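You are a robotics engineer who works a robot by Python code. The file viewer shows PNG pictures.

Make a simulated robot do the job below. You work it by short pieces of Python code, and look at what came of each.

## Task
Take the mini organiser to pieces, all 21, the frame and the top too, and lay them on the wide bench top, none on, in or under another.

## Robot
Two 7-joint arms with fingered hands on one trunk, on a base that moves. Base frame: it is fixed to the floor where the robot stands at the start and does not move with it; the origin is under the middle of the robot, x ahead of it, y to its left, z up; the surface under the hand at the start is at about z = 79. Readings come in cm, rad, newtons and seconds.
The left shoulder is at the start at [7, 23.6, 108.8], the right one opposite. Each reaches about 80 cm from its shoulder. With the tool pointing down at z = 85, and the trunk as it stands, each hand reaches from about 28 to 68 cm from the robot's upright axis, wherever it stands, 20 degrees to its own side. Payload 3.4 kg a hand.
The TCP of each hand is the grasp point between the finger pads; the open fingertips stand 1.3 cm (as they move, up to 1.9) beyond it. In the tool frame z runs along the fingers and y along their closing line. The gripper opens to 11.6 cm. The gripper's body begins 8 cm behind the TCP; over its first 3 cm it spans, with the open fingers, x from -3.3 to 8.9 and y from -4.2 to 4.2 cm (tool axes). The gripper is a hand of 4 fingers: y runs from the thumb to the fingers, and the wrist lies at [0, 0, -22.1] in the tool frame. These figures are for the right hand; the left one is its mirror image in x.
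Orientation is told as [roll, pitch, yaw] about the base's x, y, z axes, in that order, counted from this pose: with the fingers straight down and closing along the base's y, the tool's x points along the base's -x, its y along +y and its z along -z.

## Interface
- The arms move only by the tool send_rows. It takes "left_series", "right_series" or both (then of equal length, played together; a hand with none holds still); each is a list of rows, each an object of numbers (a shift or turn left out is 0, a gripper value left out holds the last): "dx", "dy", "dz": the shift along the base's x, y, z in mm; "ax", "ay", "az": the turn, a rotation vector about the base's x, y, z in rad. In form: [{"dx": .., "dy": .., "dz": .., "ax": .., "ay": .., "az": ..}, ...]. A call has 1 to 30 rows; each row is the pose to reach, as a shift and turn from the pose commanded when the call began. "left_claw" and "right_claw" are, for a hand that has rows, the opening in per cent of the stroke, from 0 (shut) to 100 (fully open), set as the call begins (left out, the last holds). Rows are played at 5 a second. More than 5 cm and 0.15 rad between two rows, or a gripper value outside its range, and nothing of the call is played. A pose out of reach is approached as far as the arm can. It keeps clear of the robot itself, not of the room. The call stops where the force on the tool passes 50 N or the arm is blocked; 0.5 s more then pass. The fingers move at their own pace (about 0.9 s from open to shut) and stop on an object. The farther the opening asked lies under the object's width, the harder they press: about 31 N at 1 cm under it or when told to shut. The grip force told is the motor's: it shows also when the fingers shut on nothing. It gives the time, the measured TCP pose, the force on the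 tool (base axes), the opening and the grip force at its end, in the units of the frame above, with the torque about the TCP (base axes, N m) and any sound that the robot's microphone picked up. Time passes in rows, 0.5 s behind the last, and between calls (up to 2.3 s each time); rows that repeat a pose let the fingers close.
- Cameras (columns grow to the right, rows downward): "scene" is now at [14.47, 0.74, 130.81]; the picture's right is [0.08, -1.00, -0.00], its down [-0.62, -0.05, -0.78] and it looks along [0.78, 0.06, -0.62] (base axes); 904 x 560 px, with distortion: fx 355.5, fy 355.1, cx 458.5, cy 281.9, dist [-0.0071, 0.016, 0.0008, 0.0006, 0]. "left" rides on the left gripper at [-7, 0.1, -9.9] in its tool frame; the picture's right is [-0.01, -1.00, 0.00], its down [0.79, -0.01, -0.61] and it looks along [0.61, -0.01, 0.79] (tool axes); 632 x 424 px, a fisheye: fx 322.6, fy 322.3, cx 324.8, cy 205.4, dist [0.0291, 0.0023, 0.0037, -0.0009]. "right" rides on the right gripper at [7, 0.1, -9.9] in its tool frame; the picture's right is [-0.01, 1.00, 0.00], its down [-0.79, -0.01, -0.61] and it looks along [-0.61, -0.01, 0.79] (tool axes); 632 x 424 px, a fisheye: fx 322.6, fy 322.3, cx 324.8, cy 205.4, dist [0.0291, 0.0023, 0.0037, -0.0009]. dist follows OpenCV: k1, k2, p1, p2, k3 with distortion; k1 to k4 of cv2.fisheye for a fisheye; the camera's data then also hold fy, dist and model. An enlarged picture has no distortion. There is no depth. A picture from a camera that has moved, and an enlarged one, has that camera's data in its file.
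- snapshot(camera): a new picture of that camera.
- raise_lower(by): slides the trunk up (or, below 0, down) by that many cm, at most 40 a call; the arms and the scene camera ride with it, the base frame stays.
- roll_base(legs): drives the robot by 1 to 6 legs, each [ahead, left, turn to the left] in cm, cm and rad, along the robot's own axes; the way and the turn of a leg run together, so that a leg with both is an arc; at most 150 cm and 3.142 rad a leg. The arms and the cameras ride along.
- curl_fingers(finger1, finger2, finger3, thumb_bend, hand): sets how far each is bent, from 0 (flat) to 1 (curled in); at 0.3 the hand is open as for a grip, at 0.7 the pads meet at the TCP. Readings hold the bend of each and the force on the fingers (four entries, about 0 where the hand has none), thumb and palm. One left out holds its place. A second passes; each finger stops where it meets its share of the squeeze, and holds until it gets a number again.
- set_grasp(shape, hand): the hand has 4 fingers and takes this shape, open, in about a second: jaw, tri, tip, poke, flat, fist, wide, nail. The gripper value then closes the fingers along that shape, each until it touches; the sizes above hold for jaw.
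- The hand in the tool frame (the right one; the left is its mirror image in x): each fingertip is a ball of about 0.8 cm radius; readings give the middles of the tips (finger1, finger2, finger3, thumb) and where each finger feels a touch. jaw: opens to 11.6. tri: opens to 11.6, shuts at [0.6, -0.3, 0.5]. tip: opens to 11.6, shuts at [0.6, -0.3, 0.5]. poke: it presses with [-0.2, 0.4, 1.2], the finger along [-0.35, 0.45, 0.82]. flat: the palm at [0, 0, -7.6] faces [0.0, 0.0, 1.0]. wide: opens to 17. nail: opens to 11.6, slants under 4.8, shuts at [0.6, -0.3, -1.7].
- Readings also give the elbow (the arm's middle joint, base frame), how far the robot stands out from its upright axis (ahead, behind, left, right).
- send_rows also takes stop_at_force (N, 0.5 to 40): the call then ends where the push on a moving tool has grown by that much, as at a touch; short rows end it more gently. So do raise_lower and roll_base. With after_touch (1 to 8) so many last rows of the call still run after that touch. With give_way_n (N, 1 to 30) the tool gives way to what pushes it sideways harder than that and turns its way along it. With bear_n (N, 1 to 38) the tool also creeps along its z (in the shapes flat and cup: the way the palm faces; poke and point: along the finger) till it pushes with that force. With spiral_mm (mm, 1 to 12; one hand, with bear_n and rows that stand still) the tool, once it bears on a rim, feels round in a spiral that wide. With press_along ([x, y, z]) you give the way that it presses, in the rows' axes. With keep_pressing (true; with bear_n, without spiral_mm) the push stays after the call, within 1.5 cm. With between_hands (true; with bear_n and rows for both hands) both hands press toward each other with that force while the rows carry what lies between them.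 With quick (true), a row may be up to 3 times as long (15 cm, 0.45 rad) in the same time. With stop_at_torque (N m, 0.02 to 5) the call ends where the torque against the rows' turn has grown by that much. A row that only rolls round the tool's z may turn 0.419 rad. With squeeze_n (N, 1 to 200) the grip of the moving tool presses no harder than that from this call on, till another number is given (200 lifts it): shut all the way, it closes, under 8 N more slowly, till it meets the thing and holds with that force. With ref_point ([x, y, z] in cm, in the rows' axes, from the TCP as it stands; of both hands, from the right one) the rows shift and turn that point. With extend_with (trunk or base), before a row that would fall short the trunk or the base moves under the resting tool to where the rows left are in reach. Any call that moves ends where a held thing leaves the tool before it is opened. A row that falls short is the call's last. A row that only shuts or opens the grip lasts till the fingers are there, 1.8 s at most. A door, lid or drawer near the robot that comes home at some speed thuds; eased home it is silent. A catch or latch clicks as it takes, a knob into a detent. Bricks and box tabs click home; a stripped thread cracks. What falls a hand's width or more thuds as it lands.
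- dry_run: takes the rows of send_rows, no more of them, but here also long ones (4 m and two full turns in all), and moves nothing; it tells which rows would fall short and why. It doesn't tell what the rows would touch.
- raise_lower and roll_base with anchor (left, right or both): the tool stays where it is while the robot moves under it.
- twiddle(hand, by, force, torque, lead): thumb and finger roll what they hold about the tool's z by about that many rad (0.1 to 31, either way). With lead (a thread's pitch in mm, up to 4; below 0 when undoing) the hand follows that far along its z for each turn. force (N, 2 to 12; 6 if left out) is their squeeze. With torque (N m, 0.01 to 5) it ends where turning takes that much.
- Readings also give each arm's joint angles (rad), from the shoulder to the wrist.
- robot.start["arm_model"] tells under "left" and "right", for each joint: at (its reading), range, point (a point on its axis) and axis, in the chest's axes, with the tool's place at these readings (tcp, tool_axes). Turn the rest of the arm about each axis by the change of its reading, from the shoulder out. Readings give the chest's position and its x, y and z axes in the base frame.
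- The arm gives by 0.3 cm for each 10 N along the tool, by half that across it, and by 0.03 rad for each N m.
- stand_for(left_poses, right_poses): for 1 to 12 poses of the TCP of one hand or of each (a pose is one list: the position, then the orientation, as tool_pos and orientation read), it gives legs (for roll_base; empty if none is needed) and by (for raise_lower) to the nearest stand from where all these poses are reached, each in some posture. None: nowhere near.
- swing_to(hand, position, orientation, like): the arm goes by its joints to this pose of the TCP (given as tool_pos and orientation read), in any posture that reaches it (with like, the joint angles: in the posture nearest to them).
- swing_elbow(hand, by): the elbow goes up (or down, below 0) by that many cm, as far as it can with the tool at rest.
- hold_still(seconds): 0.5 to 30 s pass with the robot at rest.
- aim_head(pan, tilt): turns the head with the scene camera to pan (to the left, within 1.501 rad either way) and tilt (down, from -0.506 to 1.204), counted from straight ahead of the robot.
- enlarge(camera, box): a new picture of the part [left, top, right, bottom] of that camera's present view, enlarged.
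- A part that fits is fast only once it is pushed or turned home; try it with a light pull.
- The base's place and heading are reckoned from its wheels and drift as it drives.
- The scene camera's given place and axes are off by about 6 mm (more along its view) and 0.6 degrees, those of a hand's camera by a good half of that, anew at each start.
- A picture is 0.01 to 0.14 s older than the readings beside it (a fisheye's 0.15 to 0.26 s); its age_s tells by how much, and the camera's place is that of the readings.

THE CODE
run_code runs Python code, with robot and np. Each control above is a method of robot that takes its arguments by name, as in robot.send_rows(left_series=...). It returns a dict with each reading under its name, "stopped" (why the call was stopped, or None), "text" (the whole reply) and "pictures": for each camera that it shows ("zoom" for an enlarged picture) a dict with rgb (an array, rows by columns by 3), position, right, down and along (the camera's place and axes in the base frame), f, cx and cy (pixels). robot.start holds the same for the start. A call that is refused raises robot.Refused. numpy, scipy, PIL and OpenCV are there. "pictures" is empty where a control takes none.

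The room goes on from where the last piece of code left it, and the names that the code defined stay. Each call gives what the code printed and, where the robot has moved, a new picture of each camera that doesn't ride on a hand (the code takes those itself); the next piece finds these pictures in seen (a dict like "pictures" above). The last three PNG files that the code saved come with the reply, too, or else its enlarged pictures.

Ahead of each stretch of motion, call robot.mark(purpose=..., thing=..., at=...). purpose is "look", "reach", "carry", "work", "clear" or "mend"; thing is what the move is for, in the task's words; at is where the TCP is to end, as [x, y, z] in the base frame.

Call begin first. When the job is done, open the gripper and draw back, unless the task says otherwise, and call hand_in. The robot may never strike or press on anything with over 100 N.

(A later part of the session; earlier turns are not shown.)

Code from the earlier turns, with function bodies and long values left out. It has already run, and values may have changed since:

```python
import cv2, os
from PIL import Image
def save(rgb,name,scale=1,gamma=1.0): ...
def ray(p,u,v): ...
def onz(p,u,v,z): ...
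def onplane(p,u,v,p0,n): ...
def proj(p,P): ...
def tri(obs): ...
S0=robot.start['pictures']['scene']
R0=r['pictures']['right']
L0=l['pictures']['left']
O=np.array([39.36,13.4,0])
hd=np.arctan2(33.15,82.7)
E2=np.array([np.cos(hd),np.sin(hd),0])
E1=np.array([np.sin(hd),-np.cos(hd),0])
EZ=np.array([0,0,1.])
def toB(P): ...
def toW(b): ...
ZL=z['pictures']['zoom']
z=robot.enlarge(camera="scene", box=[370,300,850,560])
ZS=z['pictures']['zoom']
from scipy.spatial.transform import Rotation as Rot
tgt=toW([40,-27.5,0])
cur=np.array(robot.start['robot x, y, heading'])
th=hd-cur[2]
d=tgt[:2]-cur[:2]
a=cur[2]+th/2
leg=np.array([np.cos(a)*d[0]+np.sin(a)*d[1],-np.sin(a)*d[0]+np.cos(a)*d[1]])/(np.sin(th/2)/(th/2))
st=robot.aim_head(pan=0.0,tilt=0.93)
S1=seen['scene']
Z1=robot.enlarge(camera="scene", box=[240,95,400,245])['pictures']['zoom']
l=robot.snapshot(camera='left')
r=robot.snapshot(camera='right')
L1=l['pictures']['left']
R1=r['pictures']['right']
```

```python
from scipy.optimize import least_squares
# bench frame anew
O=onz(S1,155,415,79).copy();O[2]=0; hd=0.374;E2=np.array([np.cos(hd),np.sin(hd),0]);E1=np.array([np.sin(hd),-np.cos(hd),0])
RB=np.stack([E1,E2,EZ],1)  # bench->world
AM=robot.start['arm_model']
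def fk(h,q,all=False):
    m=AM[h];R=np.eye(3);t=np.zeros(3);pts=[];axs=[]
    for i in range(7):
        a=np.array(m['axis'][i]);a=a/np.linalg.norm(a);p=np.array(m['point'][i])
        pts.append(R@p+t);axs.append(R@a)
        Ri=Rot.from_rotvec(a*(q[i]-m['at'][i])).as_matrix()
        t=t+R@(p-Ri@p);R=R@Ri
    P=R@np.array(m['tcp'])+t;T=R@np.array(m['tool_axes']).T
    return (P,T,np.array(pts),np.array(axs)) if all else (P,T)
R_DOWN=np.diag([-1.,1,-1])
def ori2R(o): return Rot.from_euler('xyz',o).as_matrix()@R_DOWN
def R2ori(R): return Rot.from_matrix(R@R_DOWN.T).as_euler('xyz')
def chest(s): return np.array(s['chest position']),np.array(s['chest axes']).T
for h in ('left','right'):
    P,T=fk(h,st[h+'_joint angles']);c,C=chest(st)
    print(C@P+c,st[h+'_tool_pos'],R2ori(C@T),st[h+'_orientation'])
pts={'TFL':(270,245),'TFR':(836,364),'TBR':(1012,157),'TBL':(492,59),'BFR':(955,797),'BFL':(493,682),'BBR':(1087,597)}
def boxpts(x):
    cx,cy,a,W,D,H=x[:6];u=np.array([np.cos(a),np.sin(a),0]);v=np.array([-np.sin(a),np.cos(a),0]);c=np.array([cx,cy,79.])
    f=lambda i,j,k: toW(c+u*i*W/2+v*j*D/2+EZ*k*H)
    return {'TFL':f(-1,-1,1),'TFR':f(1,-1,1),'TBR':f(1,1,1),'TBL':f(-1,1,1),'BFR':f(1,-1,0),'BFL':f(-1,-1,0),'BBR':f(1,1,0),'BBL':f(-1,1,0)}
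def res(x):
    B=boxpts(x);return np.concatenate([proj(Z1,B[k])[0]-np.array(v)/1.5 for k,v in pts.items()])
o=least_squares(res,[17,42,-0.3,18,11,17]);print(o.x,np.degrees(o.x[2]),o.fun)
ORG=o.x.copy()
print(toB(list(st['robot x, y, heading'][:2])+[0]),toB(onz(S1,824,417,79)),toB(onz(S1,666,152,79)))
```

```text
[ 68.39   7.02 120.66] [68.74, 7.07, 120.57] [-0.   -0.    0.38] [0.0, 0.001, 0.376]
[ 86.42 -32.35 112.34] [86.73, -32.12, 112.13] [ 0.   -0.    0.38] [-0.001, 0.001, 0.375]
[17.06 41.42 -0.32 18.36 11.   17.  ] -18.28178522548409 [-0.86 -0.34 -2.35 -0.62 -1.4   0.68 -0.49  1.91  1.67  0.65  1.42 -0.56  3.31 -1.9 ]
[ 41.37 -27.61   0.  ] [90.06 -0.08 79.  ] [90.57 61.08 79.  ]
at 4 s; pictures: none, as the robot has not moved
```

```python
from scipy.spatial.transform import Slerp
ZB=79.0
def pose(h,s=None):
    s=s or st
    return toB(s[h+'_tool_pos']), RB.T@ori2R(s[h+'_orientation'])
def rv(v): return Rot.from_rotvec(np.array(v,float)).as_matrix()
def frame(x,z):
    z=np.array(z,float);z/=np.linalg.norm(z);x=np.array(x,float);x=x-z*(x@z);x/=np.linalg.norm(x)
    return np.stack([x,np.cross(z,x),z],1)
def dense(way,blend=3.0):
    # way: list of (P,R); returns dense, corner-rounded poses
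    Ps=[];Qs=[];R0=way[0][1];prev=None
    for (P0,Ra),(P1,Rb) in zip(way[:-1],way[1:]):
        w=Rot.from_matrix(Rb@Ra.T).as_rotvec();L=max(np.linalg.norm(np.array(P1)-P0),np.linalg.norm(w)*30,1e-3)
        n=max(2,int(np.ceil(L/0.1)))
        for t in np.arange(n)/n:
            Ps.append(np.array(P0)*(1-t)+np.array(P1)*t);Qs.append(Rot.from_matrix(rv(w*t)@Ra).as_quat())
    Ps.append(np.array(way[-1][0],float));Qs.append(Rot.from_matrix(way[-1][1]).as_quat())
    Ps=np.array(Ps);Qs=np.array(Qs)
    for i in range(1,len(Qs)):
        if Qs[i]@Qs[i-1]<0: Qs[i]*=-1
    X=np.concatenate([Ps,Qs],1);k=int(blend/0.1);Y=X.copy();cs=np.cumsum(np.vstack([np.zeros(7),X]),0)
    for i in range(len(X)):
        kk=min(k,i,len(X)-1-i);Y[i]=(cs[i+kk+1]-cs[i-kk])/(2*kk+1)
    Y[:,3:]/=np.linalg.norm(Y[:,3:],axis=1)[:,None]
    return Y
def arclen(Y):
    dp=np.linalg.norm(np.diff(Y[:,:3],axis=0),axis=1);dq=2*np.linalg.norm(np.diff(Y[:,3:],axis=0),axis=1)
    return np.concatenate([[0],np.cumsum(np.maximum(dp,dq*32)+1e-9)])
def timing(L,v=4.2,v0=1.5,v1=0.8,acc=1.2,n=None):
    s=np.linspace(0,L,400);vv=np.minimum(v,np.minimum(np.sqrt(v0**2+2*acc*s),np.sqrt(v1**2+2*acc*0.6*(L-s))))
    t=np.concatenate([[0],np.cumsum(np.diff(s)/(0.5*(vv[1:]+vv[:-1])))])
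    n=n or max(1,int(np.ceil(t[-1])))
    return np.interp(np.arange(1,n+1)/n*t[-1],t,s)
def sample(way,n=None,blend=3.0,**kw):
    Y=dense(way,blend);s=arclen(Y);ss=timing(s[-1],n=n,**kw)
    Z=np.stack([np.interp(ss,s,Y[:,i]) for i in range(7)],1)
    return [(z[:3],Rot.from_quat(z[3:]).as_matrix()) for z in Z]
def torows(start,ps):
    out=[]
    for P,R in ps:
        d=RB@(np.array(P)-start[0])*10;w=RB@Rot.from_matrix(R@start[1].T).as_rotvec()
        out.append(dict(dx=float(d[0]),dy=float(d[1]),dz=float(d[2]),ax=float(w[0]),ay=float(w[1]),az=float(w[2])))
    return out
def plan(left=None,right=None,blend=3.0,hold=0,pre=0,**kw):
    W={h:[pose(h)]+list(w) for h,w in (('left',left),('right',right)) if w is not None}
    n=max(len(sample(w,blend=blend,**kw)) for w in W.values())
    P={h:sample(w,n=n,blend=blend,**kw) for h,w in W.items()}
    return {h:[pose(h)]*pre+p+[p[-1]]*hold for h,p in P.items()}
def series(P): return {h+'_series':torows(pose(h),p) for h,p in P.items()}
def brief(s=None,hands=('left','right')):
    s=s or st
    print('t',s['time'],'stopped:',s['stopped'], 'chest z',s['chest position'][2])
    for h in hands:
        P,R=pose(h,s)
        print(' ',h,'P',P,'z',R[:,2],'x',R[:,0],'F',RB.T@np.array(s[h+'_force']),'T',RB.T@np.array(s[h+'_torque']),'w',s[h+'_gripper_width'],'g',s[h+'_grasp_force'],'ff',s[h+'_finger forces'])
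        print('     q',s[h+'_joint angles'],'elbow',toB(s[h+'_elbow']))
    known=set(robot.start.keys())
    for ln in s['text'].split('\n'):
        if ln.split(':')[0] not in known: print('  >>',ln)
def run(P,**kw):
    global st
    st=robot.send_rows(**series(P),**kw); brief(hands=list(P.keys())); return st
def dry(P):
    d=robot.dry_run(**series(P)); print('DRY',len(list(P.values())[0]),'rows:',d['text']); return d
# squeeze poses
def org_axes(a): return np.array([np.cos(a),np.sin(a),0]),np.array([-np.sin(a),np.cos(a),0])
u_,v_=org_axes(ORG[2]);oc=np.array([ORG[0],ORG[1],ZB])
def sq_pose(h,gap,a,b,c,zc=2.7,fwd=-0.5):
    sgn=-1 if h=='left' else 1
    R=frame(u_,a*v_-sgn*b*u_-c*EZ)
    ball=oc+sgn*u_*(ORG[3]/2+0.8+gap)+v_*fwd+EZ*zc
    return ball-R@np.array([-sgn*1.9,0,0.5]),R
PL=sq_pose('left',2,17.5,5,12);PR=sq_pose('right',2,14,12,12)
print(PL,PR)
def back(p,d): return (p[0]-p[1][:,2]*d,p[1])
P=plan(left=[back(PL,10),PL],right=[back(PR,10),PR])
d=dry(P);print(d.keys())
```

```text
(array([ 3.64, 45.28, 81.73]), array([[ 0.86, -0.18,  0.47],
       [-0.48, -0.54,  0.69],
       [ 0.13, -0.82, -0.55]])) (array([30.19, 37.04, 81.3 ]), array([[ 0.93, -0.2 , -0.32],
       [ 0.13, -0.62,  0.78],
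       [-0.35, -0.76, -0.55]]))
DRY 19 rows: every row is in reach
left fingertips at the last pose, as now bent (base frame): [[80.7, 28.1, 75.7], [80.2, 24.3, 76.2], [87.6, 24.8, 87.1], [88.1, 28.5, 86.6]]
right fingertips at the last pose, as now bent (base frame): [[82.7, -2.8, 75.4], [80.9, 0.3, 76.7], [89.5, 0.8, 86.8], [91.3, -2.3, 85.4]]
dict_keys(['stopped', 'text', 'every row is in reach', 'left fingertips at the last pose, as now bent (base frame)', 'right fingertips at the last pose, as now bent (base frame)', 'pictures'])
at 4 s; pictures: scene
```

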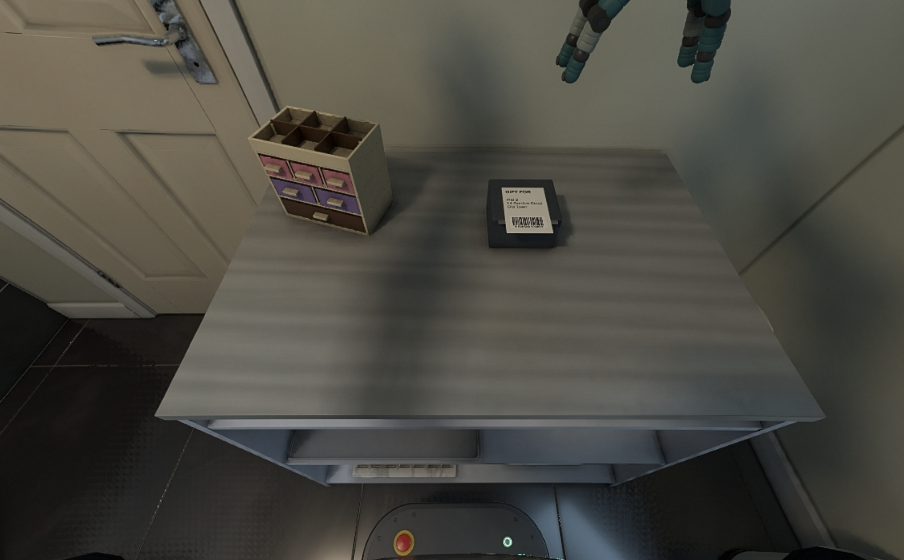

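```python
def hand_spheres(h,w=0.0):
    s=1 if h=='right' else -1;S=[]
    for x in (-1.9,1.9):
        for sy in (-1,1):
            tip=np.array([x,sy*(0.8+w/2),0.5+0.5*np.sin(np.pi*min(w,11.6)/11.6)]);base=np.array([x,sy*3.3,-8.3])
            for t in np.linspace(0,1,9): S.append([*(tip*(1-t)+base*t),0.8+0.55*t])
    for x in (-1.3,1.3):
        for y in (-2.2,0,2.2):
            for z in (-9.7,-12): S.append([x,y,z,2.0])
    S.append([s*6.9,0,-10,2.2]);S.append([s*4.5,0,-11,2.0])
    for z in (-15,-18,-22): S.append([0,0,z,4.2])
    return np.array(S)
def boxdist(X,box):
    cx,cy,a,W,D,z0,z1=box;u,v=org_axes(a);d=X-np.array([cx,cy,0])
    q=np.stack([np.abs(d@u)-W/2,np.abs(d@v)-D/2,np.abs(X[:,2]-(z0+z1)/2)-(z1-z0)/2],1)
    return np.linalg.norm(np.maximum(q,0),axis=1)+np.minimum(q.max(1),0)
OBS={'bench':(45,30.5,0,90,61,70,ZB),'printer':(53,36,0,12.5,12,ZB,85.8),'label':(53,29,0,10,4.5,84.5,85.8),'wall':(45,72,0,300,20,0,250)}
def clear(P,w={},obs=None,show=True):
    obs=obs or OBS;out={}
    XS={}
    for h,ps in P.items():
        S=hand_spheres(h,w.get(h,0));XS[h]=[S[:,:3]@R.T+p for p,R in ps]
        for n,b in obs.items():
            ds=[(boxdist(X,b)-S[:,3]).min() for X in XS[h]];i=int(np.argmin(ds))
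            if ds[i]<6: out[h+':'+n]=(round(float(ds[i]),2),i)
    for h in ('left','right'):
        if h not in XS:
            S=hand_spheres(h,st[h+'_gripper_width']);p,R=pose(h);XS[h]=[S[:,:3]@R.T+p]*len(list(P.values())[0])
    r=hand_spheres('left')[:,3]
    ds=[(np.linalg.norm(a[:,None]-b[None],axis=2)-r[:,None]-r[None]).min() for a,b in zip(XS['left'],XS['right'])];i=int(np.argmin(ds))
    out['hands']=(round(float(ds[i]),1),i)
    if show: print('clear',out)
    return out
OBS['org']=(ORG[0],ORG[1],ORG[2],18.3,11,ZB,96.5)
OBS['handles']=(ORG[0]-v_[0]*6.4,ORG[1]-v_[1]*6.4,ORG[2],15,2,ZB,92)
PL=sq_pose('left',1.8,17.5,5,12,zc=3.6);PR=sq_pose('right',1.8,14,12,12,zc=3.7)
b1=back(PL,14);b1=(b1[0]-u_*1.5+EZ*2,b1[1]);b2=back(PR,10);b2=(b2[0]+EZ*2,b2[1])
P=plan(left=[b1,PL],right=[b2,PR],blend=5)
c=clear(P);dry(P)
if min(v[0] for v in c.values())>0.8:
    robot.mark(purpose="reach",thing="mini organiser",at=list(map(float,toW(PR[0]))))
    run(P,left_claw=0,right_claw=0,squeeze_n=15)
    l=robot.snapshot(camera='left');r=robot.snapshot(camera='right');L2=l['pictures']['left'];R2=r['pictures']['right']
    save(np.concatenate([L2['rgb'],R2['rgb']],1),'c.png',1.3,0.7)
```

```text
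clear {'left:bench': (1.65, 18), 'left:org': (1.83, 18), 'left:handles': (4.19, 18), 'right:bench': (0.94, 18), 'right:printer': (4.54, 16), 'right:label': (5.36, 15), 'right:org': (1.83, 18), 'right:handles': (5.12, 18), 'hands': (22.0, 18)}
DRY 19 rows: every row is in reach
left fingertips at the last pose, as now bent (base frame): [[80.7, 27.9, 76.6], [80.2, 24.1, 77.1], [87.6, 24.6, 88.0], [88.1, 28.3, 87.5]]
right fingertips at the last pose, as now bent (base frame): [[82.7, -2.6, 76.4], [80.9, 0.5, 77.7], [89.5, 1.0, 87.8], [91.3, -2.1, 86.4]]
t 9.5 stopped: None chest z 108.85
  left P [ 3.72 45.24 82.4 ] z [ 0.47  0.69 -0.55] x [ 0.87 -0.48  0.13] F [-0.17  0.39  0.8 ] T [ 0.02 -0.01  0.02] w 0.0 g 14.7 ff [0.0, 0.1, 0.0, 0.0, 0.0, 0.1]
     q [1.389, 0.682, -1.883, 0.499, -0.192, 0.764, -1.285] elbow [  2.48   1.93 103.9 ]
  right P [30.06 36.94 82.29] z [-0.32  0.77 -0.55] x [ 0.93  0.13 -0.35] F [ 0.11 -0.26  0.8 ] T [-0.01  0.02  0.02] w 0.01 g 15.1 ff [0.0, 0.0, 0.0, 0.1, 0.0, 0.0]
     q [1.578, -0.017, -2.066, 1.223, -2.59, 0.702, 2.063] elbow [ 61.71   6.78 107.51]
  >> left joints allow a turn about the tool's z of: [1.745, -4.363]
  >> right joints allow a turn about the tool's z of: [1.396, -5.585]
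at 10 s; pictures: scene, c.png
```

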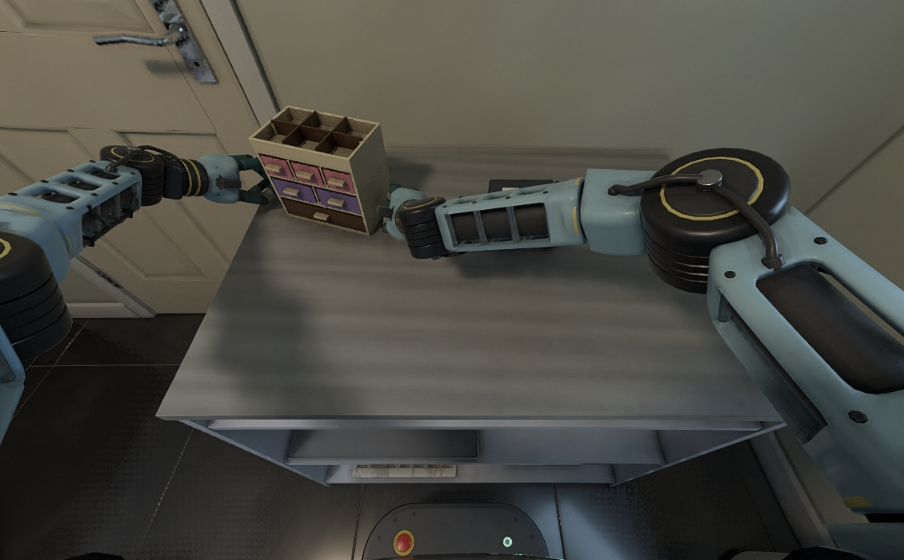

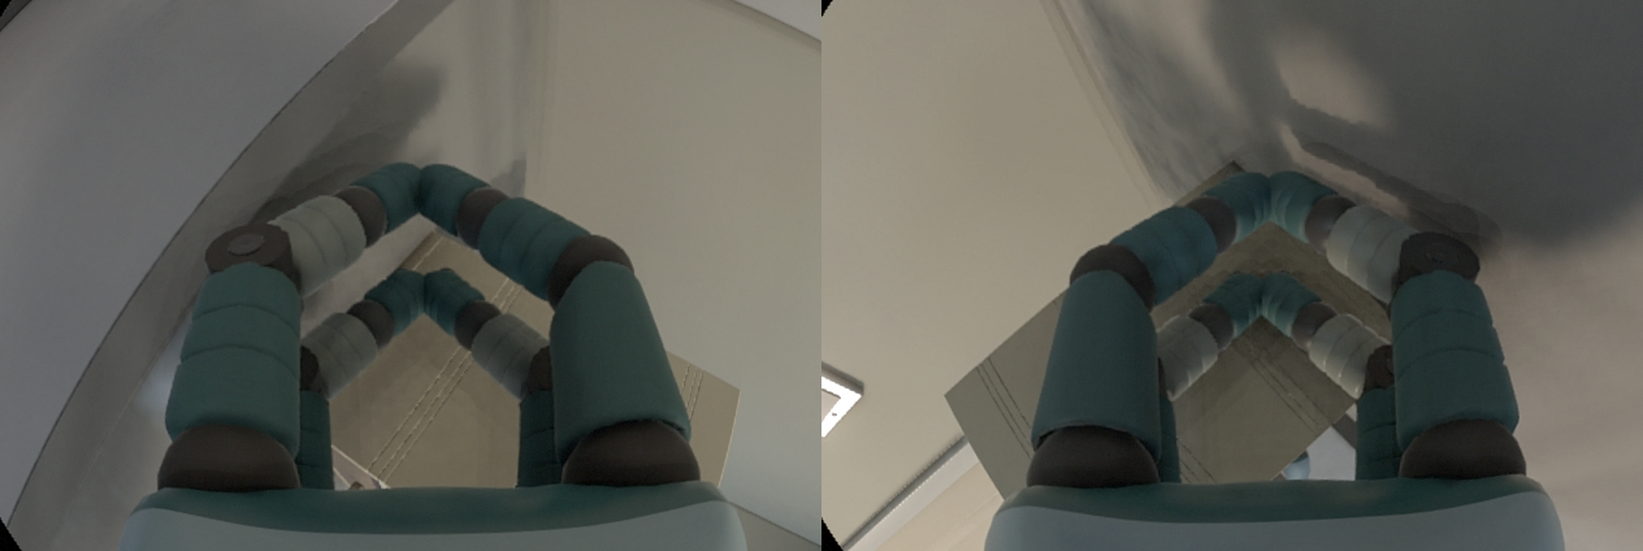

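```python
def camtool(p,h,s=None):
    s=s or st;T=ori2R(s[h+'_orientation']);q=dict(p);q['position']=T.T@(p['position']-np.array(s[h+'_tool_pos']))
    for k in ('right','down','along'): q[k]=T.T@p[k]
    return q
Rt=camtool(R2,'right');Rt0=camtool(R0,'right',robot.start)
print(Rt['position'],Rt['along'])
for n,(u,v) in dict(base=(1462,468),kn=(1440,258),dj=(1332,218),tip=(1292,197),tb=(1090,468),tk=(1108,268),td=(1207,222),tt=(1248,197),knout=(1480,262),baseout=(1524,468)).items():
    print(n,onplane(Rt,u/1.3-632,v/1.3,[1.9,0,0],[1,0,0]))
for n,(u,v) in dict(base=(1462,468),kn=(1522,282),dj=(1478,218),tip=(1470,200)).items():
    print('open',n,onplane(Rt0,u/1.3-632,v/1.3,[1.9,0,0],[1,0,0]))
print(st['right_fingertips'],st['left_fingertips'],st['right_bend'])
def overlay(p,segs,name,scale=2,gamma=0.7,pts=None):
    a=(np.clip((p['rgb']/255.)**gamma,0,1)*255).astype(np.uint8);a=cv2.resize(a,None,fx=scale,fy=scale,interpolation=cv2.INTER_CUBIC)
    for A,B in segs:
        X=np.linspace(A,B,20)
        if ((X-p['position'])@p['along']).min()<0.5: continue
        uv=(proj(p,X)+0.5)*scale-0.5
        cv2.polylines(a,[np.round(uv*16).astype(np.int32)],False,(255,0,0),1,cv2.LINE_AA,4)
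    for X in (pts if pts is not None else []):
        uv=(proj(p,X)[0]+0.5)*scale-0.5;cv2.circle(a,(int(uv[0]),int(uv[1])),3,(0,255,0),-1)
    if name: Image.fromarray(a).save(name)
    return a
def boxsegs(cx,cy,a,W,D,z0,z1):
    u,v=org_axes(a);c=np.array([cx,cy,0]);f=lambda i,j,z: toW(c+u*i*W/2+v*j*D/2+EZ*z)
    cs=[(-1,-1),(1,-1),(1,1),(-1,1)];S=[]
    for k in range(4):
        S+= [(f(*cs[k],z0),f(*cs[k],z1)),(f(*cs[k],z0),f(*cs[(k+1)%4],z0)),(f(*cs[k],z1),f(*cs[(k+1)%4],z1))]
    return S
sg=boxsegs(*ORG[:3],18.3,11,79,96)+boxsegs(*ORG[:3],18.3,11,84.1,88.8)
overlay(L2,sg,'a.png');overlay(R2,sg,'b.png');pass
```

```text
[ 6.95  0.03 -9.9 ] [-0.61 -0.01  0.79]
base [ 1.9   2.9  -7.78]
kn [ 1.9   4.24 -3.06]
dj [ 1.9   2.08 -1.44]
tip [ 1.9   1.22 -0.39]
tb [ 1.9  -2.04 -7.63]
tk [ 1.9  -2.8  -3.32]
td [ 1.9  -0.87 -1.59]
tt [ 1.9   0.09 -0.38]
knout [ 1.9   5.2  -3.21]
baseout [ 1.9   3.87 -7.96]
open base [ 1.9   3.05 -7.72]
open kn [ 1.9   6.24 -3.7 ]
open dj [ 1.9   6.41 -0.94]
open tip [1.9  6.67 0.1 ]
[[1.87, 0.7, 0.41], [-1.89, 0.48, 0.38], [-1.83, -0.47, 0.43], [1.9, -0.34, 0.41]] [[-1.91, 0.73, 0.47], [1.93, 0.54, 0.38], [1.91, -0.58, 0.36], [-1.98, -0.37, 0.41]] [0.7, 0.71, 0.71, 0.7]
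at 10 s; pictures: a.png, b.png
```

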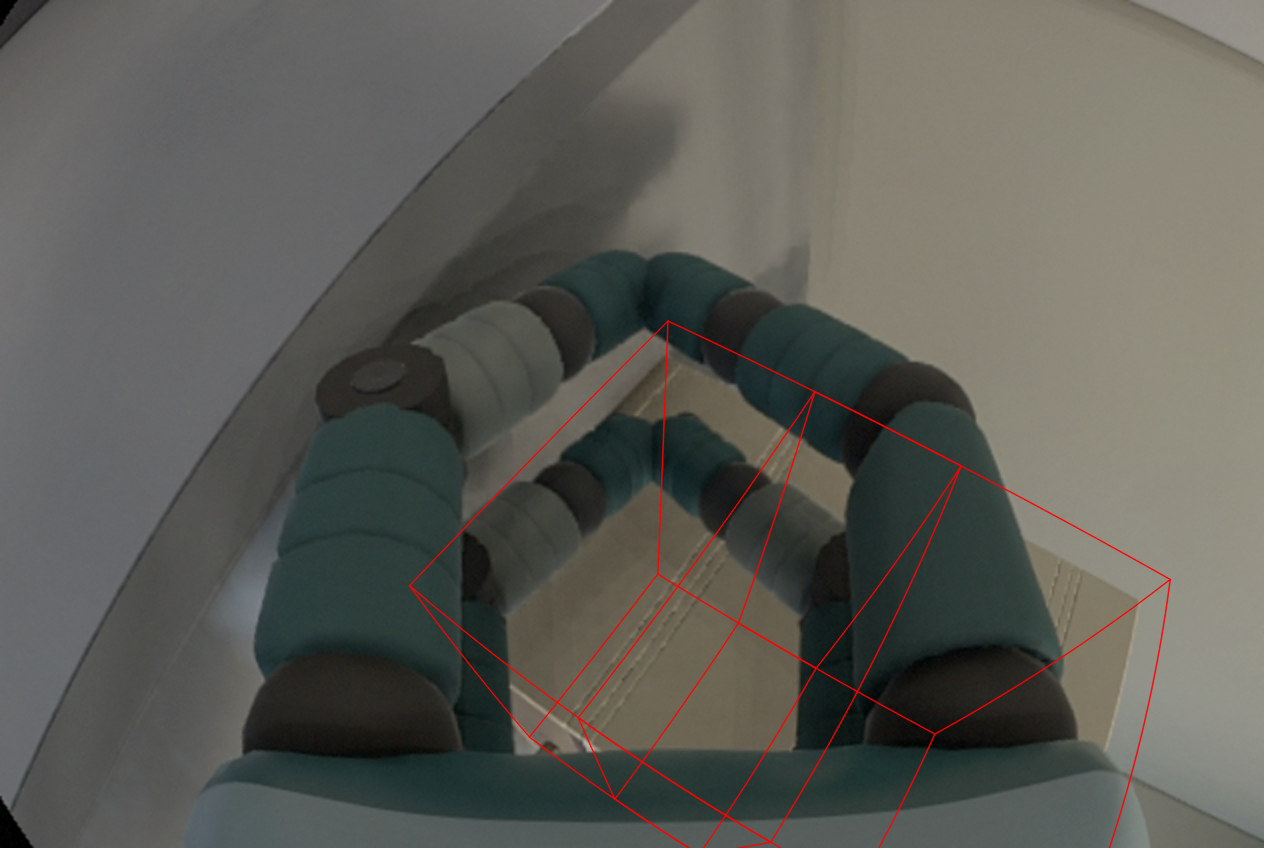

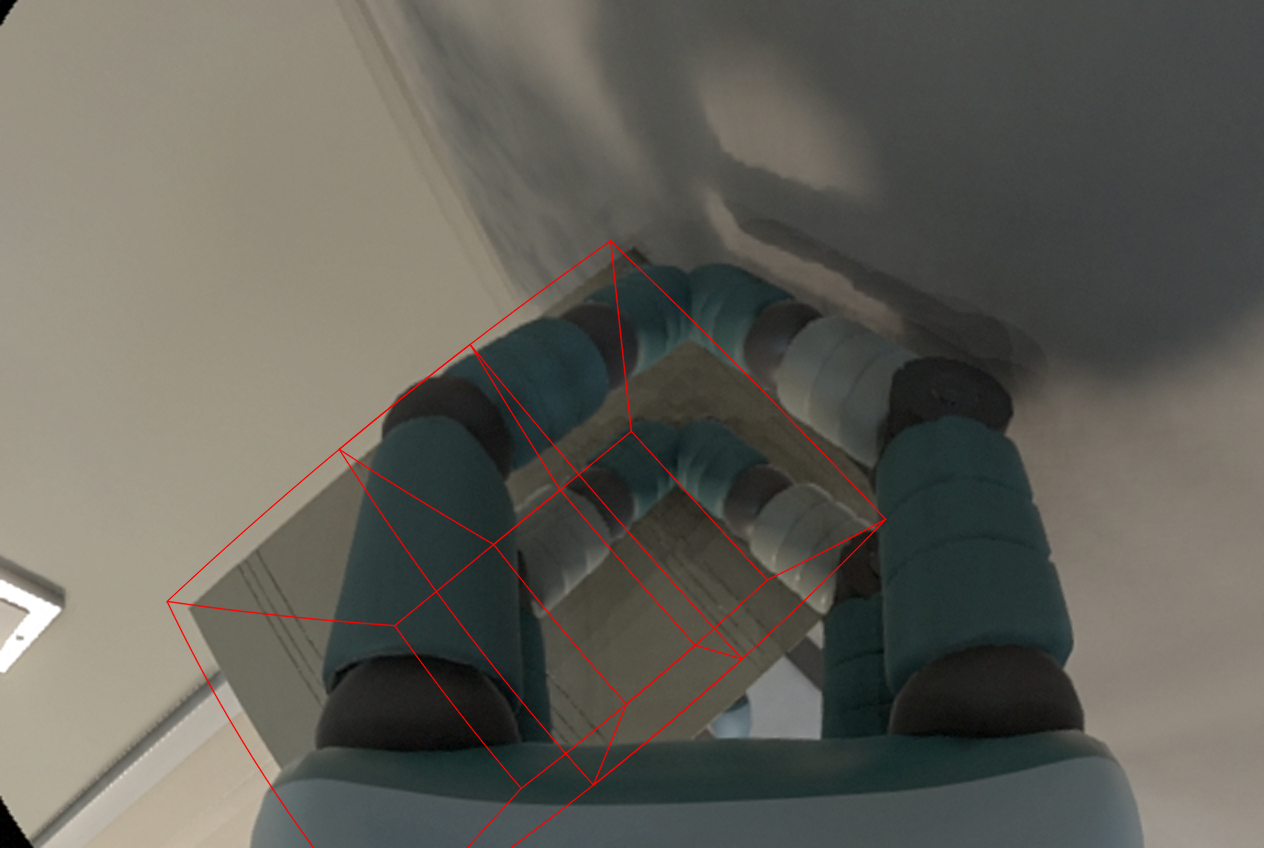

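```python
def hand_spheres(h,w=0.0):
    s=1 if h=='right' else -1;S=[];f=min(w,11.6)/11.6
    for x in (-1.9,1.9):
        for sy in (-1,1):
            tip=np.array([x,sy*(0.8+w/2),0.5+0.55*np.sin(np.pi*f)]);base=np.array([x,sy*2.55,-7.7])
            kn=np.array([x,sy*(3.65+2.1*f),-3.1-0.7*f])
            for t in np.linspace(0,1,7): S.append([*(tip*(1-t)+kn*t),0.8+0.28*t])
            for t in np.linspace(0.2,1,5): S.append([*(kn*(1-t)+base*t),1.1])
    for x in (-1.3,1.3):
        for y in (-2.2,0,2.2):
            for z in (-9.7,-12): S.append([x,y,z,2.0])
    S.append([s*6.9,0,-10,2.2]);S.append([s*4.5,0,-11,2.0])
    for z in (-15,-18,-22): S.append([0,0,z,4.2])
    return np.array(S)
pl,pr=pose('left'),pose('right')
P=plan(left=[(pl[0]+u_*1.0+EZ*0.2,pl[1])],right=[(pr[0]-u_*1.0+EZ*0.4,pr[1])],v=0.5,v0=0.5,v1=0.5,hold=7)
clear(P)
robot.mark(purpose="reach",thing="mini organiser",at=list(map(float,toW(pr[0]-u_*1.8+EZ*0.4))))
run(P,bear_n=11,between_hands=True)
```

```text
clear {'left:bench': (0.85, 0), 'left:org': (0.95, 2), 'left:handles': (3.1, 2), 'right:bench': (0.6, 0), 'right:printer': (5.25, 0), 'right:org': (0.93, 2), 'right:handles': (3.93, 2), 'hands': (20.2, 2)}
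t 11.9 stopped: None chest z 108.84
  left P [ 5.75 44.41 82.69] z [ 0.46  0.69 -0.55] x [ 0.87 -0.48  0.13] F [-9.42  3.37 -0.8 ] T [-0.    0.05  0.06] w 0.0 g 14.8 ff [0.0, 0.0, 0.0, 0.1, 0.0, 0.0]
     q [1.45, 0.791, -1.923, 0.775, -0.241, 0.604, -1.216] elbow [ -0.16   0.01 105.51]
  right P [27.92 37.63 82.78] z [-0.31  0.77 -0.55] x [ 0.93  0.13 -0.35] F [12.35 -3.56  0.3 ] T [ 0.01 -0.05  0.03] w 0.01 g 15.3 ff [0.1, 0.0, 0.1, 0.0, 0.0, 0.0]
     q [1.559, -0.101, -2.053, 1.1, -2.524, 0.684, 1.997] elbow [ 59.62   6.52 106.92]
  >> left_mean force: [0.32, 7.44, -0.69]
  >> right_mean force: [0.72, -9.75, -0.98]
  >> left joints allow a turn about the tool's z of: [1.92, -4.538]
  >> right joints allow a turn about the tool's z of: [1.571, -5.411]
at 12 s; pictures: scene
```

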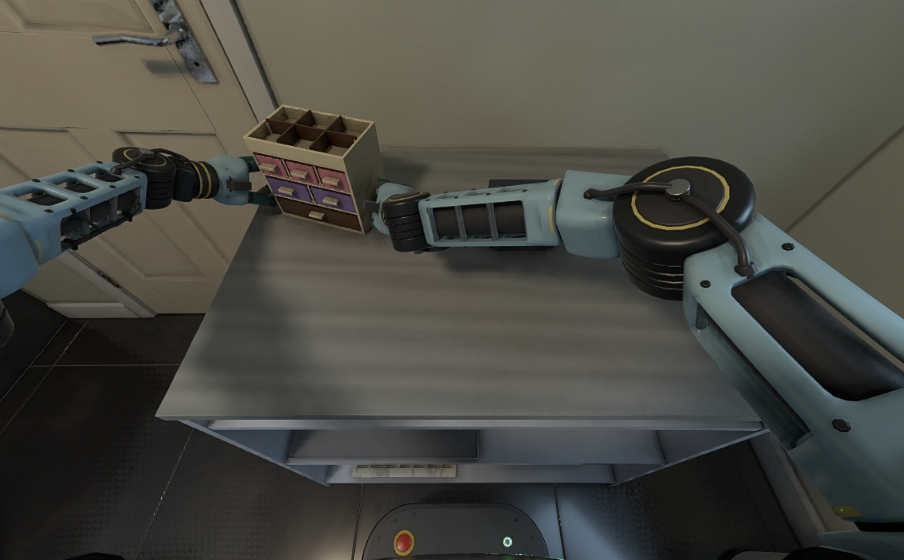

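```python
pl,pr=pose('left'),pose('right')
mid=np.array([17.0,41.1,82.7]);I3=np.eye(3)
way=[(mid,I3),(np.array([21.5,28,82.7]),rv([0,0,0.13])),(np.array([31,21,82.7]),rv([0,0,0.25])),(np.array([41.4,19.8,82.7]),rv([0,0,0.319]))]
ps=sample(way,blend=6,v=1.8,v0=0.4,v1=0.3,acc=0.3);print(len(ps))
P={h:[(p+R@(q[0]-mid),R@q[1]) for p,R in ps] for h,q in (('left',pl),('right',pr))}
ob={k:v for k,v in OBS.items() if k not in('org','handles')}
c=clear(P,obs=ob);d=dry(P)
if d.get('every row is in reach') is not None or 'every row is in reach' in d['text']:
    rows=torows((mid,I3),ps)
    robot.mark(purpose="carry",thing="mini organiser",at=list(map(float,toW(P['right'][-1][0]))))
    st=robot.send_rows(left_series=rows,right_series=rows,bear_n=11,between_hands=True,ref_point=list(map(float,RB@(mid-pr[0]))))
    brief();print(P['left'][-1][0],P['right'][-1][0])
```

```text
26
clear {'left:bench': (1.07, 3), 'right:bench': (0.96, 3), 'right:printer': (5.58, 4), 'right:label': (4.08, 16), 'hands': (17.8, 4)}
DRY 26 rows: right hand would fall short: row 12, 13, 14, 15, 16, 17, 18 (row 12: joint 5 at its end (1 is at the shoulder); short by 1.1 cm and 0.017 rad; another posture of the arm reaches the last pose; with extend_with the robot looks for a place from which the rows are in reach)
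left fingertips at the last pose, as now bent (base frame): [[69.1, -5.9, 81.7], [69.8, -9.6, 82.4], [70.3, -9.4, 83.2], [69.5, -5.7, 82.6]]
right fingertips at the last pose, as now bent (base frame): [[79.3, -29.2, 81.3], [76.8, -26.9, 82.9], [77.4, -26.6, 83.6], [79.9, -29.1, 82.1]]
at 12 s; pictures: scene
```

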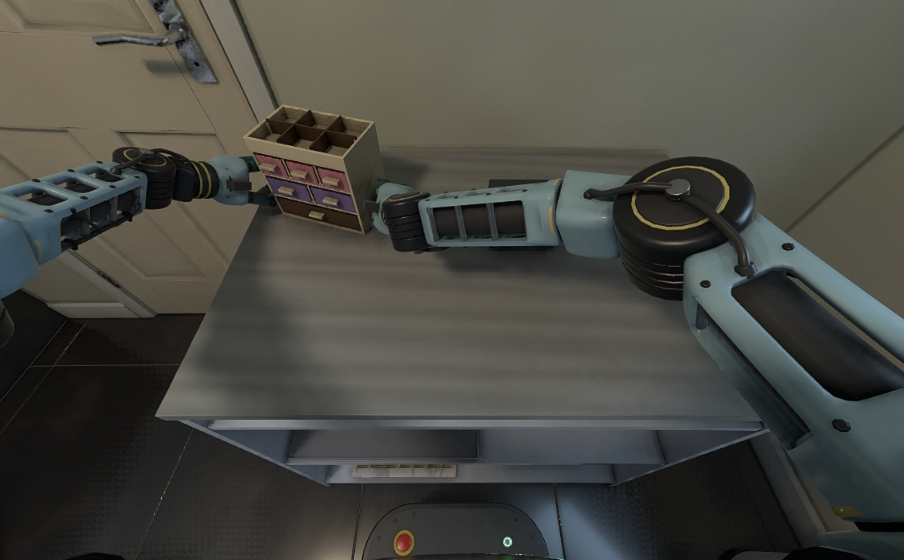

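```python
def tochest(P,R,s=None,dz=0):
    c,C=chest(s or st);return C.T@(toW(P)-c-EZ*dz),C.T@RB@R
def ikstep(h,q,P,R,null=None,it=30,dz=0):
    p,T=tochest(P,R,dz=dz);q=np.array(q,float);rg=np.array(AM[h]['range'])
    for k in range(it):
        Pc,Tc,pts,ax=fk(h,q,True)
        e=np.concatenate([(p-Pc)/30,Rot.from_matrix(T@Tc.T).as_rotvec()])
        J=np.concatenate([np.cross(ax,Pc-pts).T/30,ax.T])
        if np.linalg.norm(e)<1e-4 and null is None: break
        Ji=J.T@np.linalg.inv(J@J.T+1e-4*np.eye(6));dq=Ji@e
        if null is not None and k<it-6: dq+=(np.eye(7)-Ji@J)@null(q)
        q=q+dq*min(1,0.3/max(1e-9,np.abs(dq).max()))
    Pc,Tc,pts,ax=fk(h,q,True);c,C=chest(st)
    return q,np.linalg.norm(p-Pc),toB(C@pts[3]+c+EZ*dz)
def lim_null(h):
    rg=np.array(AM[h]['range']);m=rg.mean(1);w=(rg[:,1]-rg[:,0])/2
    return lambda q: -0.25*((q-m)/w)**5
q=st['right_joint angles']
for i,(p,R) in enumerate(P['right']):
    q,e,el=ikstep('right',q,p,R)
    if i%2: print(i,q,round(e,2),el)
q=st['right_joint angles'];print()
for i,(p,R) in enumerate(P['right']):
    q,e,el=ikstep('right',q,p,R,lim_null('right'),it=10)
    if i%2: print(i,q,round(e,2),el)
for pts_ in ([(25,29,0.13),(33,22.5,0.25)],[(24,28,0.2),(33,22,0.3)],[(21.5,28,0.3),(31,21,0.32)],[(21.5,28,0.0),(31,21,0.1)],[(26,30,0.0),(34,23,0.15)]):
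    way=[(mid,I3)]+[(np.array([a,b,82.7]),rv([0,0,c_])) for a,b,c_ in pts_]+[(np.array([41.4,19.8,82.7]),rv([0,0,0.319]))]
    ps=sample(way,blend=6,v=1.8,v0=0.4,v1=0.3,acc=0.3)
    P_={h:[(p+R@(q[0]-mid),R@q[1]) for p,R in ps] for h,q in (('left',pl),('right',pr))}
    print(pts_);clear(P_,obs=ob);print(robot.dry_run(**series(P_))['text'].split('\n')[0])
```

```text
1 [ 1.57 -0.07 -2.05  1.17 -2.56  0.71  2.03] 0.0 [ 60.26   6.74 107.47]
3 [ 1.59  0.   -2.05  1.32 -2.62  0.75  2.09] 0.0 [ 62.18   7.   108.11]
5 [ 1.62  0.09 -2.06  1.5  -2.69  0.8   2.14] 0.0 [ 64.53   7.12 108.75]
7 [ 1.63  0.17 -2.07  1.67 -2.76  0.85  2.18] 0.0 [ 66.82   7.04 109.23]
9 [ 1.65  0.27 -2.09  1.82 -2.82  0.87  2.21] 0.0 [ 69.39   6.7  109.64]
11 [ 1.67  0.37 -2.12  1.96 -2.89  0.87  2.22] 0.0 [ 72.29   6.02 110.01]
13 [ 1.69  0.49 -2.16  2.07 -2.97  0.85  2.22] 0.0 [ 75.46   4.87 110.35]
15 [ 1.72  0.63 -2.21  2.17 -3.04  0.79  2.2 ] 0.0 [ 78.78   3.15 110.65]
17 [ 1.75  0.77 -2.27  2.23 -3.11  0.71  2.17] 0.0 [ 82.02   0.85 110.91]
19 [ 1.79  0.89 -2.33  2.26 -3.15  0.61  2.13] 0.0 [ 84.54  -1.51 111.08]
21 [ 1.83  0.98 -2.37  2.27 -3.18  0.53  2.1 ] 0.0 [ 86.24  -3.48 111.16]
23 [ 1.86  1.04 -2.41  2.27 -3.19  0.47  2.07] 0.0 [ 87.29  -4.94 111.2 ]
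25 [ 1.88  1.08 -2.43  2.27 -3.2   0.43  2.05] 0.0 [ 87.85  -5.78 111.21]

1 [ 1.48 -0.03 -1.92  1.17 -2.62  0.75  1.91] 0.0 [ 61.21   6.68 105.32]
3 [ 1.45  0.06 -1.87  1.32 -2.69  0.81  1.91] 0.0 [ 63.58   6.79 104.75]
5 [ 1.43  0.16 -1.84  1.5  -2.75  0.88  1.92] 0.0 [ 66.34   6.68 104.22]
7 [ 1.4   0.26 -1.81  1.67 -2.81  0.93  1.91] 0.0 [ 69.05   6.23 103.47]
9 [ 1.35  0.38 -1.78  1.82 -2.86  0.96  1.87] 0.0 [ 72.07   5.31 102.41]
11 [ 1.27  0.51 -1.72  1.96 -2.91  0.96  1.79] 0.0 [ 75.4    3.68 100.98]
13 [ 1.16  0.65 -1.63  2.07 -2.92  0.94  1.67] 0.0 [78.84  1.15 99.29]
15 [ 1.01  0.79 -1.49  2.17 -2.91  0.88  1.52] 0.0 [82.02 -2.2  97.72]
17 [ 0.84  0.92 -1.32  2.23 -2.85  0.81  1.35] 0.0 [84.66 -5.87 96.81]
19 [ 0.67  1.01 -1.14  2.26 -2.75  0.73  1.19] 0.0 [86.4  -8.97 96.5 ]
21 [ 0.53  1.06 -0.98  2.27 -2.65  0.68  1.05] 0.0 [ 87.41 -11.25  96.42]
23 [ 0.4   1.09 -0.84  2.27 -2.56  0.65  0.93] 0.0 [ 87.92 -12.88  96.27]
25 [ 0.3   1.09 -0.73  2.27 -2.5   0.65  0.84] 0.0 [ 87.98 -14.01  95.77]
[(25, 29, 0.13), (33, 22.5, 0.25)]
clear {'left:bench': (1.07, 3), 'right:bench': (0.96, 3), 'right:printer': (3.91, 5), 'right:label': (2.28, 14), 'hands': (17.8, 9)}
right hand would fall short: row 11, 12, 13 (row 11: joint 5 at its end (1 is at the shoulder); short by 0.6 cm and 0.0 rad; another posture of the arm reaches the last pose; with extend_with the robot looks for a place from which the rows are in reach)
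[(24, 28, 0.2), (33, 22, 0.3)]
clear {'left:bench': (1.07, 3), 'right:bench': (0.96, 3), 'right:printer': (3.89, 6), 'right:label': (2.22, 15), 'hands': (17.8, 4)}
every row is in reach
[(21.5, 28, 0.3), (31, 21, 0.32)]
clear {'left:bench': (1.07, 3), 'right:bench': (0.96, 3), 'right:printer': (3.68, 7), 'right:label': (2.05, 9), 'hands': (17.8, 2)}
every row is in reach
[(21.5, 28, 0.0), (31, 21, 0.1)]
clear {'left:bench': (1.07, 3), 'right:bench': (0.96, 3), 'right:label': (4.48, 25), 'hands': (17.8, 24)}
left hand would fall short: row 21, 22, 23, 24, 25, 26 (row 21: joint 5 at its end (1 is at the shoulder); short by 0.5 cm and 0.017 rad; another posture of the arm reaches the last pose; with extend_with the robot looks for a place from which the rows are in reach)
[(26, 30, 0.0), (34, 23, 0.15)]
clear {'left:bench': (1.07, 3), 'right:bench': (0.96, 3), 'right:printer': (4.61, 4), 'right:label': (2.78, 13), 'hands': (17.8, 12)}
right hand would fall short: row 12, 13, 14, 15, 16, 17, 18, 19, 20, 21 (row 12: joint 5 at its end (1 is at the shoulder); short by 0.9 cm and 0.017 rad; another posture of the arm reaches the last pose; with extend_with the robot looks for a place from which the rows are in reach)
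at 12 s; pictures: scene
```

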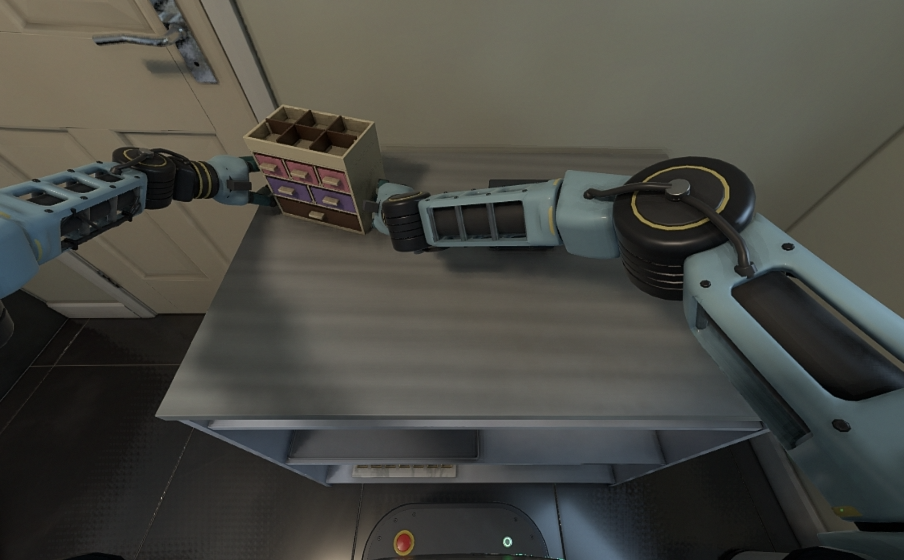

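```python
way=[(mid,I3),(np.array([19.5,27,82.7]),rv([0,0,0.3])),(np.array([29,20.3,82.7]),rv([0,0,0.319])),(np.array([41.4,19.8,82.7]),rv([0,0,0.319]))]
ps=sample(way,blend=6,v=1.9,v0=0.4,v1=0.3,acc=0.3);print(len(ps))
P={h:[(p+R@(q[0]-mid),R@q[1]) for p,R in ps] for h,q in (('left',pl),('right',pr))}
c=clear(P,obs=ob);d=dry(P)
if 'every row is in reach' in d['text']:
    rows=torows((mid,I3),ps)
    robot.mark(purpose="carry",thing="mini organiser",at=list(map(float,toW(P['right'][-1][0]))))
    st=robot.send_rows(left_series=rows,right_series=rows,bear_n=11,between_hands=True,ref_point=list(map(float,RB@(mid-pr[0]))))
    brief();print(P['left'][-1][0],P['right'][-1][0])
```

```text
26
clear {'left:bench': (1.07, 3), 'right:bench': (0.96, 3), 'right:printer': (5.18, 6), 'right:label': (3.92, 10), 'hands': (17.8, 10)}
DRY 26 rows: every row is in reach
left fingertips at the last pose, as now bent (base frame): [[69.1, -5.9, 81.7], [69.8, -9.6, 82.4], [70.3, -9.4, 83.2], [69.5, -5.7, 82.6]]
right fingertips at the last pose, as now bent (base frame): [[79.3, -29.2, 81.3], [76.8, -26.9, 82.9], [77.4, -26.6, 83.6], [79.9, -29.1, 82.1]]
t 14.3 stopped: None chest z 108.76
  left P [ 7.25 32.57 82.66] z [ 0.32  0.77 -0.55] x [ 0.94 -0.3   0.14] F [-2.02  1.97  0.6 ] T [0.01 0.01 0.07] w 0.0 g 15.2 ff [0.1, 0.1, 0.0, 0.0, 0.0, 0.0]
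     q [2.021, 1.185, -2.571, 1.717, -0.483, -0.021, -0.819] elbow [ -7.32  -9.09 111.71]
  right P [30.4  29.35 82.61] z [-0.48  0.69 -0.55] x [ 0.87  0.34 -0.35] F [ 0.72 -0.07  0.4 ] T [-0.01 -0.02  0.  ] w 0.01 g 15.0 ff [0.0, 0.0, 0.0, 0.1, 0.0, 0.0]
     q [1.602, 0.204, -2.035, 1.625, -2.773, 0.7, 2.053] elbow [ 67.37   6.81 108.64]
  >> left hand out of reach, approached as far as the arm can: row 8 (row 8: joint 3 at its end (1 is at the shoulder); short by 1.7 cm and 0.017 rad)
  >> left joints allow a turn about the tool's z of: [2.269, -5.934]
  >> right joints allow a turn about the tool's z of: [1.92, -5.585]
[29.68 19.41 82.69] [52.86 19.93 82.78]
at 14 s; pictures: scene
```

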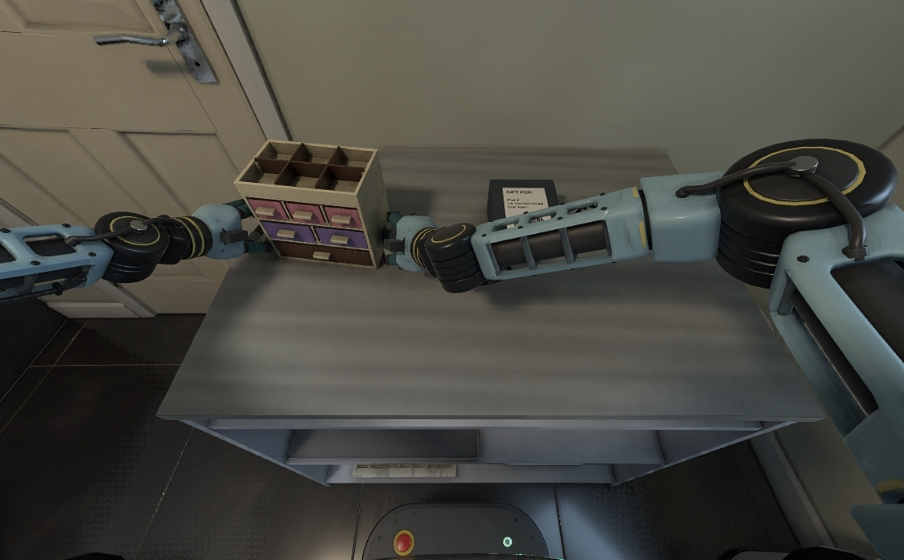

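```python
q=[1.45, 0.791, -1.923, 0.775, -0.241, 0.604, -1.216]
for i,(p,R) in enumerate(P['left'][:9]):
    q,e,el=ikstep('left',q,p,R);print(i,q,el)
pl,pr=pose('left'),pose('right')
bl=pl[0]+pl[1]@[1.9,0,0.4];br=pr[0]+pr[1]@[-1.9,0,0.4];print(bl,br,np.linalg.norm(bl-br),np.degrees(np.arctan2(*(br-bl)[[1,0]])))
Z2=robot.enlarge(camera="scene", box=[220,130,400,280])['pictures']['zoom'];save(Z2['rgb'],'a.png',1.5,0.7)
def swivels(h,q,p,R,n=12,step=0.1):
    out=[]
    for sg in (-1,1):
        qq=np.array(q,float)
        for k in range(n):
            Pc,Tc,pts,ax=fk(h,qq,True);J=np.concatenate([np.cross(ax,Pc-pts).T/30,ax.T]);N=np.linalg.svd(J)[2][-1]
            sw=pts[5]-pts[1];sw/=np.linalg.norm(sw);rate=(ax[:3].T@N[:3])@sw
            qq,e,el=ikstep(h,qq+N/rate*sg*step*min(1,abs(rate)*0.3/step),p,R);out.append((sg*(k+1),qq,el))
    return sorted(out,key=lambda t:t[0])
for k,q,el in swivels('left',st['left_joint angles'],*pl)[::2]: print(k,q,el)
```

```text
0 [ 1.46  0.82 -1.94  0.83 -0.25  0.57 -1.2 ] [ -0.86  -0.13 105.42]
1 [ 1.49  0.88 -1.97  0.95 -0.27  0.5  -1.16] [ -2.11  -1.21 106.05]
2 [ 1.53  0.95 -2.01  1.09 -0.3   0.41 -1.12] [ -3.43  -2.55 106.8 ]
3 [ 1.59  1.02 -2.07  1.24 -0.34  0.32 -1.07] [ -4.73  -4.07 107.65]
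4 [ 1.68  1.09 -2.17  1.39 -0.39  0.22 -0.99] [ -5.91  -5.73 108.68]
5 [ 1.81  1.14 -2.33  1.54 -0.44  0.11 -0.9 ] [ -6.81  -7.3  109.95]
6 [ 1.99  1.17 -2.54  1.68 -0.47 -0.   -0.83] [ -7.34  -8.54 111.44]
7 [ 2.16  1.17 -2.74  1.81 -0.45 -0.11 -0.81] [ -7.56  -9.46 112.91]
8 [ 2.28  1.17 -2.89  1.92 -0.4  -0.2  -0.83] [ -7.65 -10.17 114.06]
[ 9.17 32.31 82.7 ] [28.54 28.98 83.05] 19.661748748977228 -9.736957593386407
-12 [ 1.35  1.32 -1.74  1.71  1.4  -0.21 -2.92] [ -8.57 -11.46 106.1 ]
-10 [ 1.72  1.28 -2.18  1.71  1.4  -0.12 -2.82] [ -8.3  -10.39 108.53]
-8 [ 1.93  1.22 -2.44  1.71  1.19 -0.04 -2.53] [ -7.83  -9.41 110.49]
-6 [ 1.97  1.2  -2.5   1.71  0.78 -0.02 -2.1 ] [ -7.66  -9.14 111.  ]
-4 [ 1.98  1.19 -2.52  1.71  0.36 -0.01 -1.67] [ -7.59  -9.03 111.19]
-2 [ 1.99  1.19 -2.54  1.71 -0.06 -0.01 -1.24] [ -7.54  -8.95 111.33]
1 [ 2.01  1.18 -2.56  1.71 -0.69 -0.02 -0.6 ] [ -7.45  -8.82 111.57]
3 [ 2.03  1.16 -2.6   1.71 -1.11 -0.03 -0.17] [ -7.31  -8.6  111.94]
5 [ 2.13  1.08 -2.75  1.71 -1.4  -0.11  0.2 ] [ -6.43  -7.5  113.72]
7 [ 2.21  0.92 -2.96  1.71 -1.39 -0.26  0.34] [ -4.25  -5.35 116.63]
9 [ 2.24  0.76 -3.11  1.71 -1.34 -0.4   0.44] [ -1.59  -3.25 118.79]
11 [ 2.24  0.6  -3.23  1.71 -1.27 -0.54  0.52] [  1.48  -1.22 120.27]
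at 14 s; pictures: a.png
```

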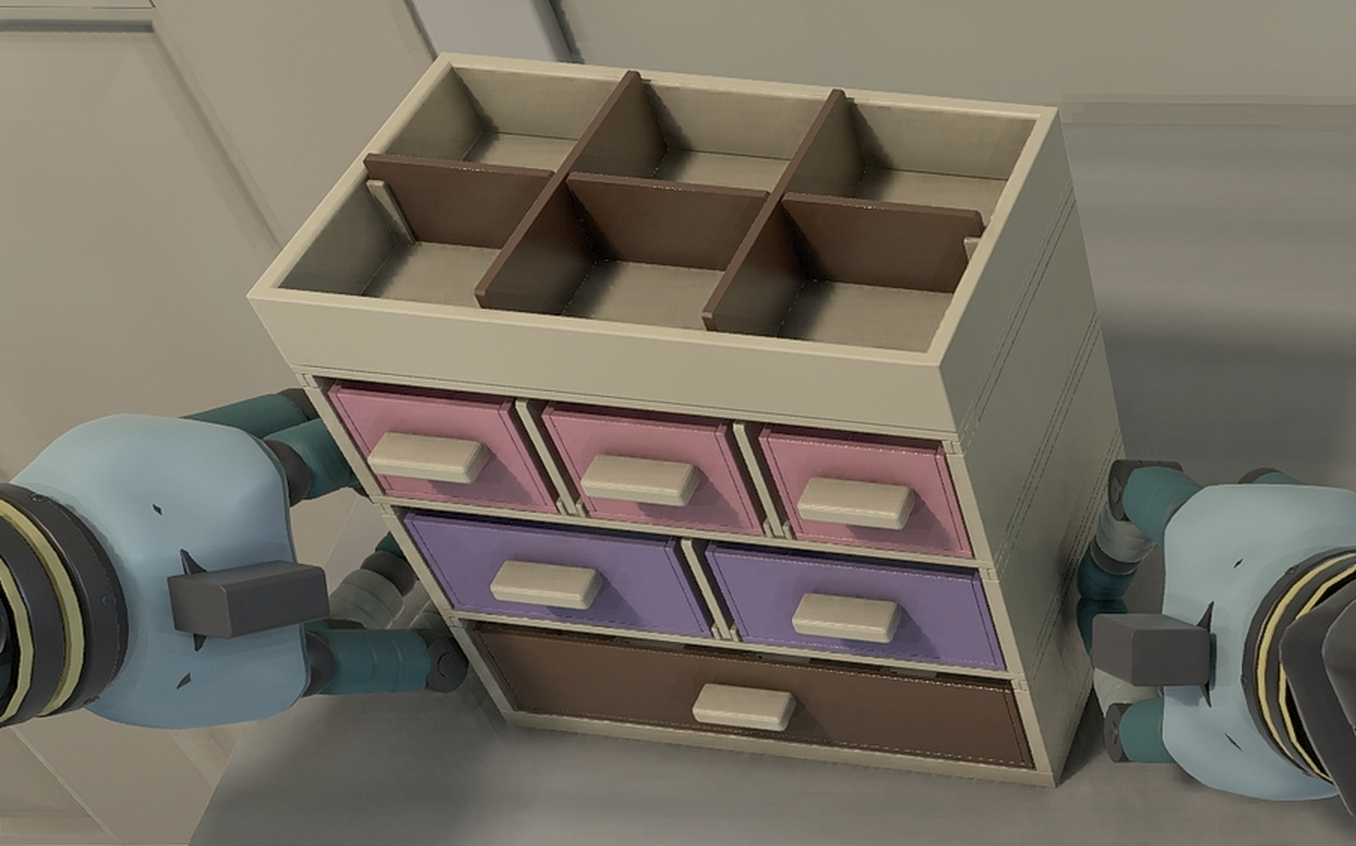

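```python
Za=robot.enlarge(camera="scene", box=[170,190,290,270])['pictures']['zoom']
Zb=robot.enlarge(camera="scene", box=[360,200,480,280])['pictures']['zoom']
def toolsegs(h,s=None):
    s=s or st;T=ori2R(s[h+'_orientation']);p=np.array(s[h+'_tool_pos']);sg=-1 if h=='right' else 1
    f=lambda x,y,z:p+T@np.array([x*sg,y,z])
    S=[(f(0,0,0),f(0,0,-22))]
    for z in (-8,-11,-14): S+=[(f(3.3,-4.2,z),f(3.3,4.2,z))]
    S+=[(f(3.3,0,-8),f(3.3,0,-14)),(f(3.3,0,-11),f(7,0,-11))]
    return S
overlay(Za,toolsegs('left'),'a.png',1.3);overlay(Zb,toolsegs('right'),'b.png',1.3)
save(S0['rgb'][0:240,560:800],'c.png',4,0.7)
```

```text
at 14 s; pictures: a.png, b.png, c.png
```

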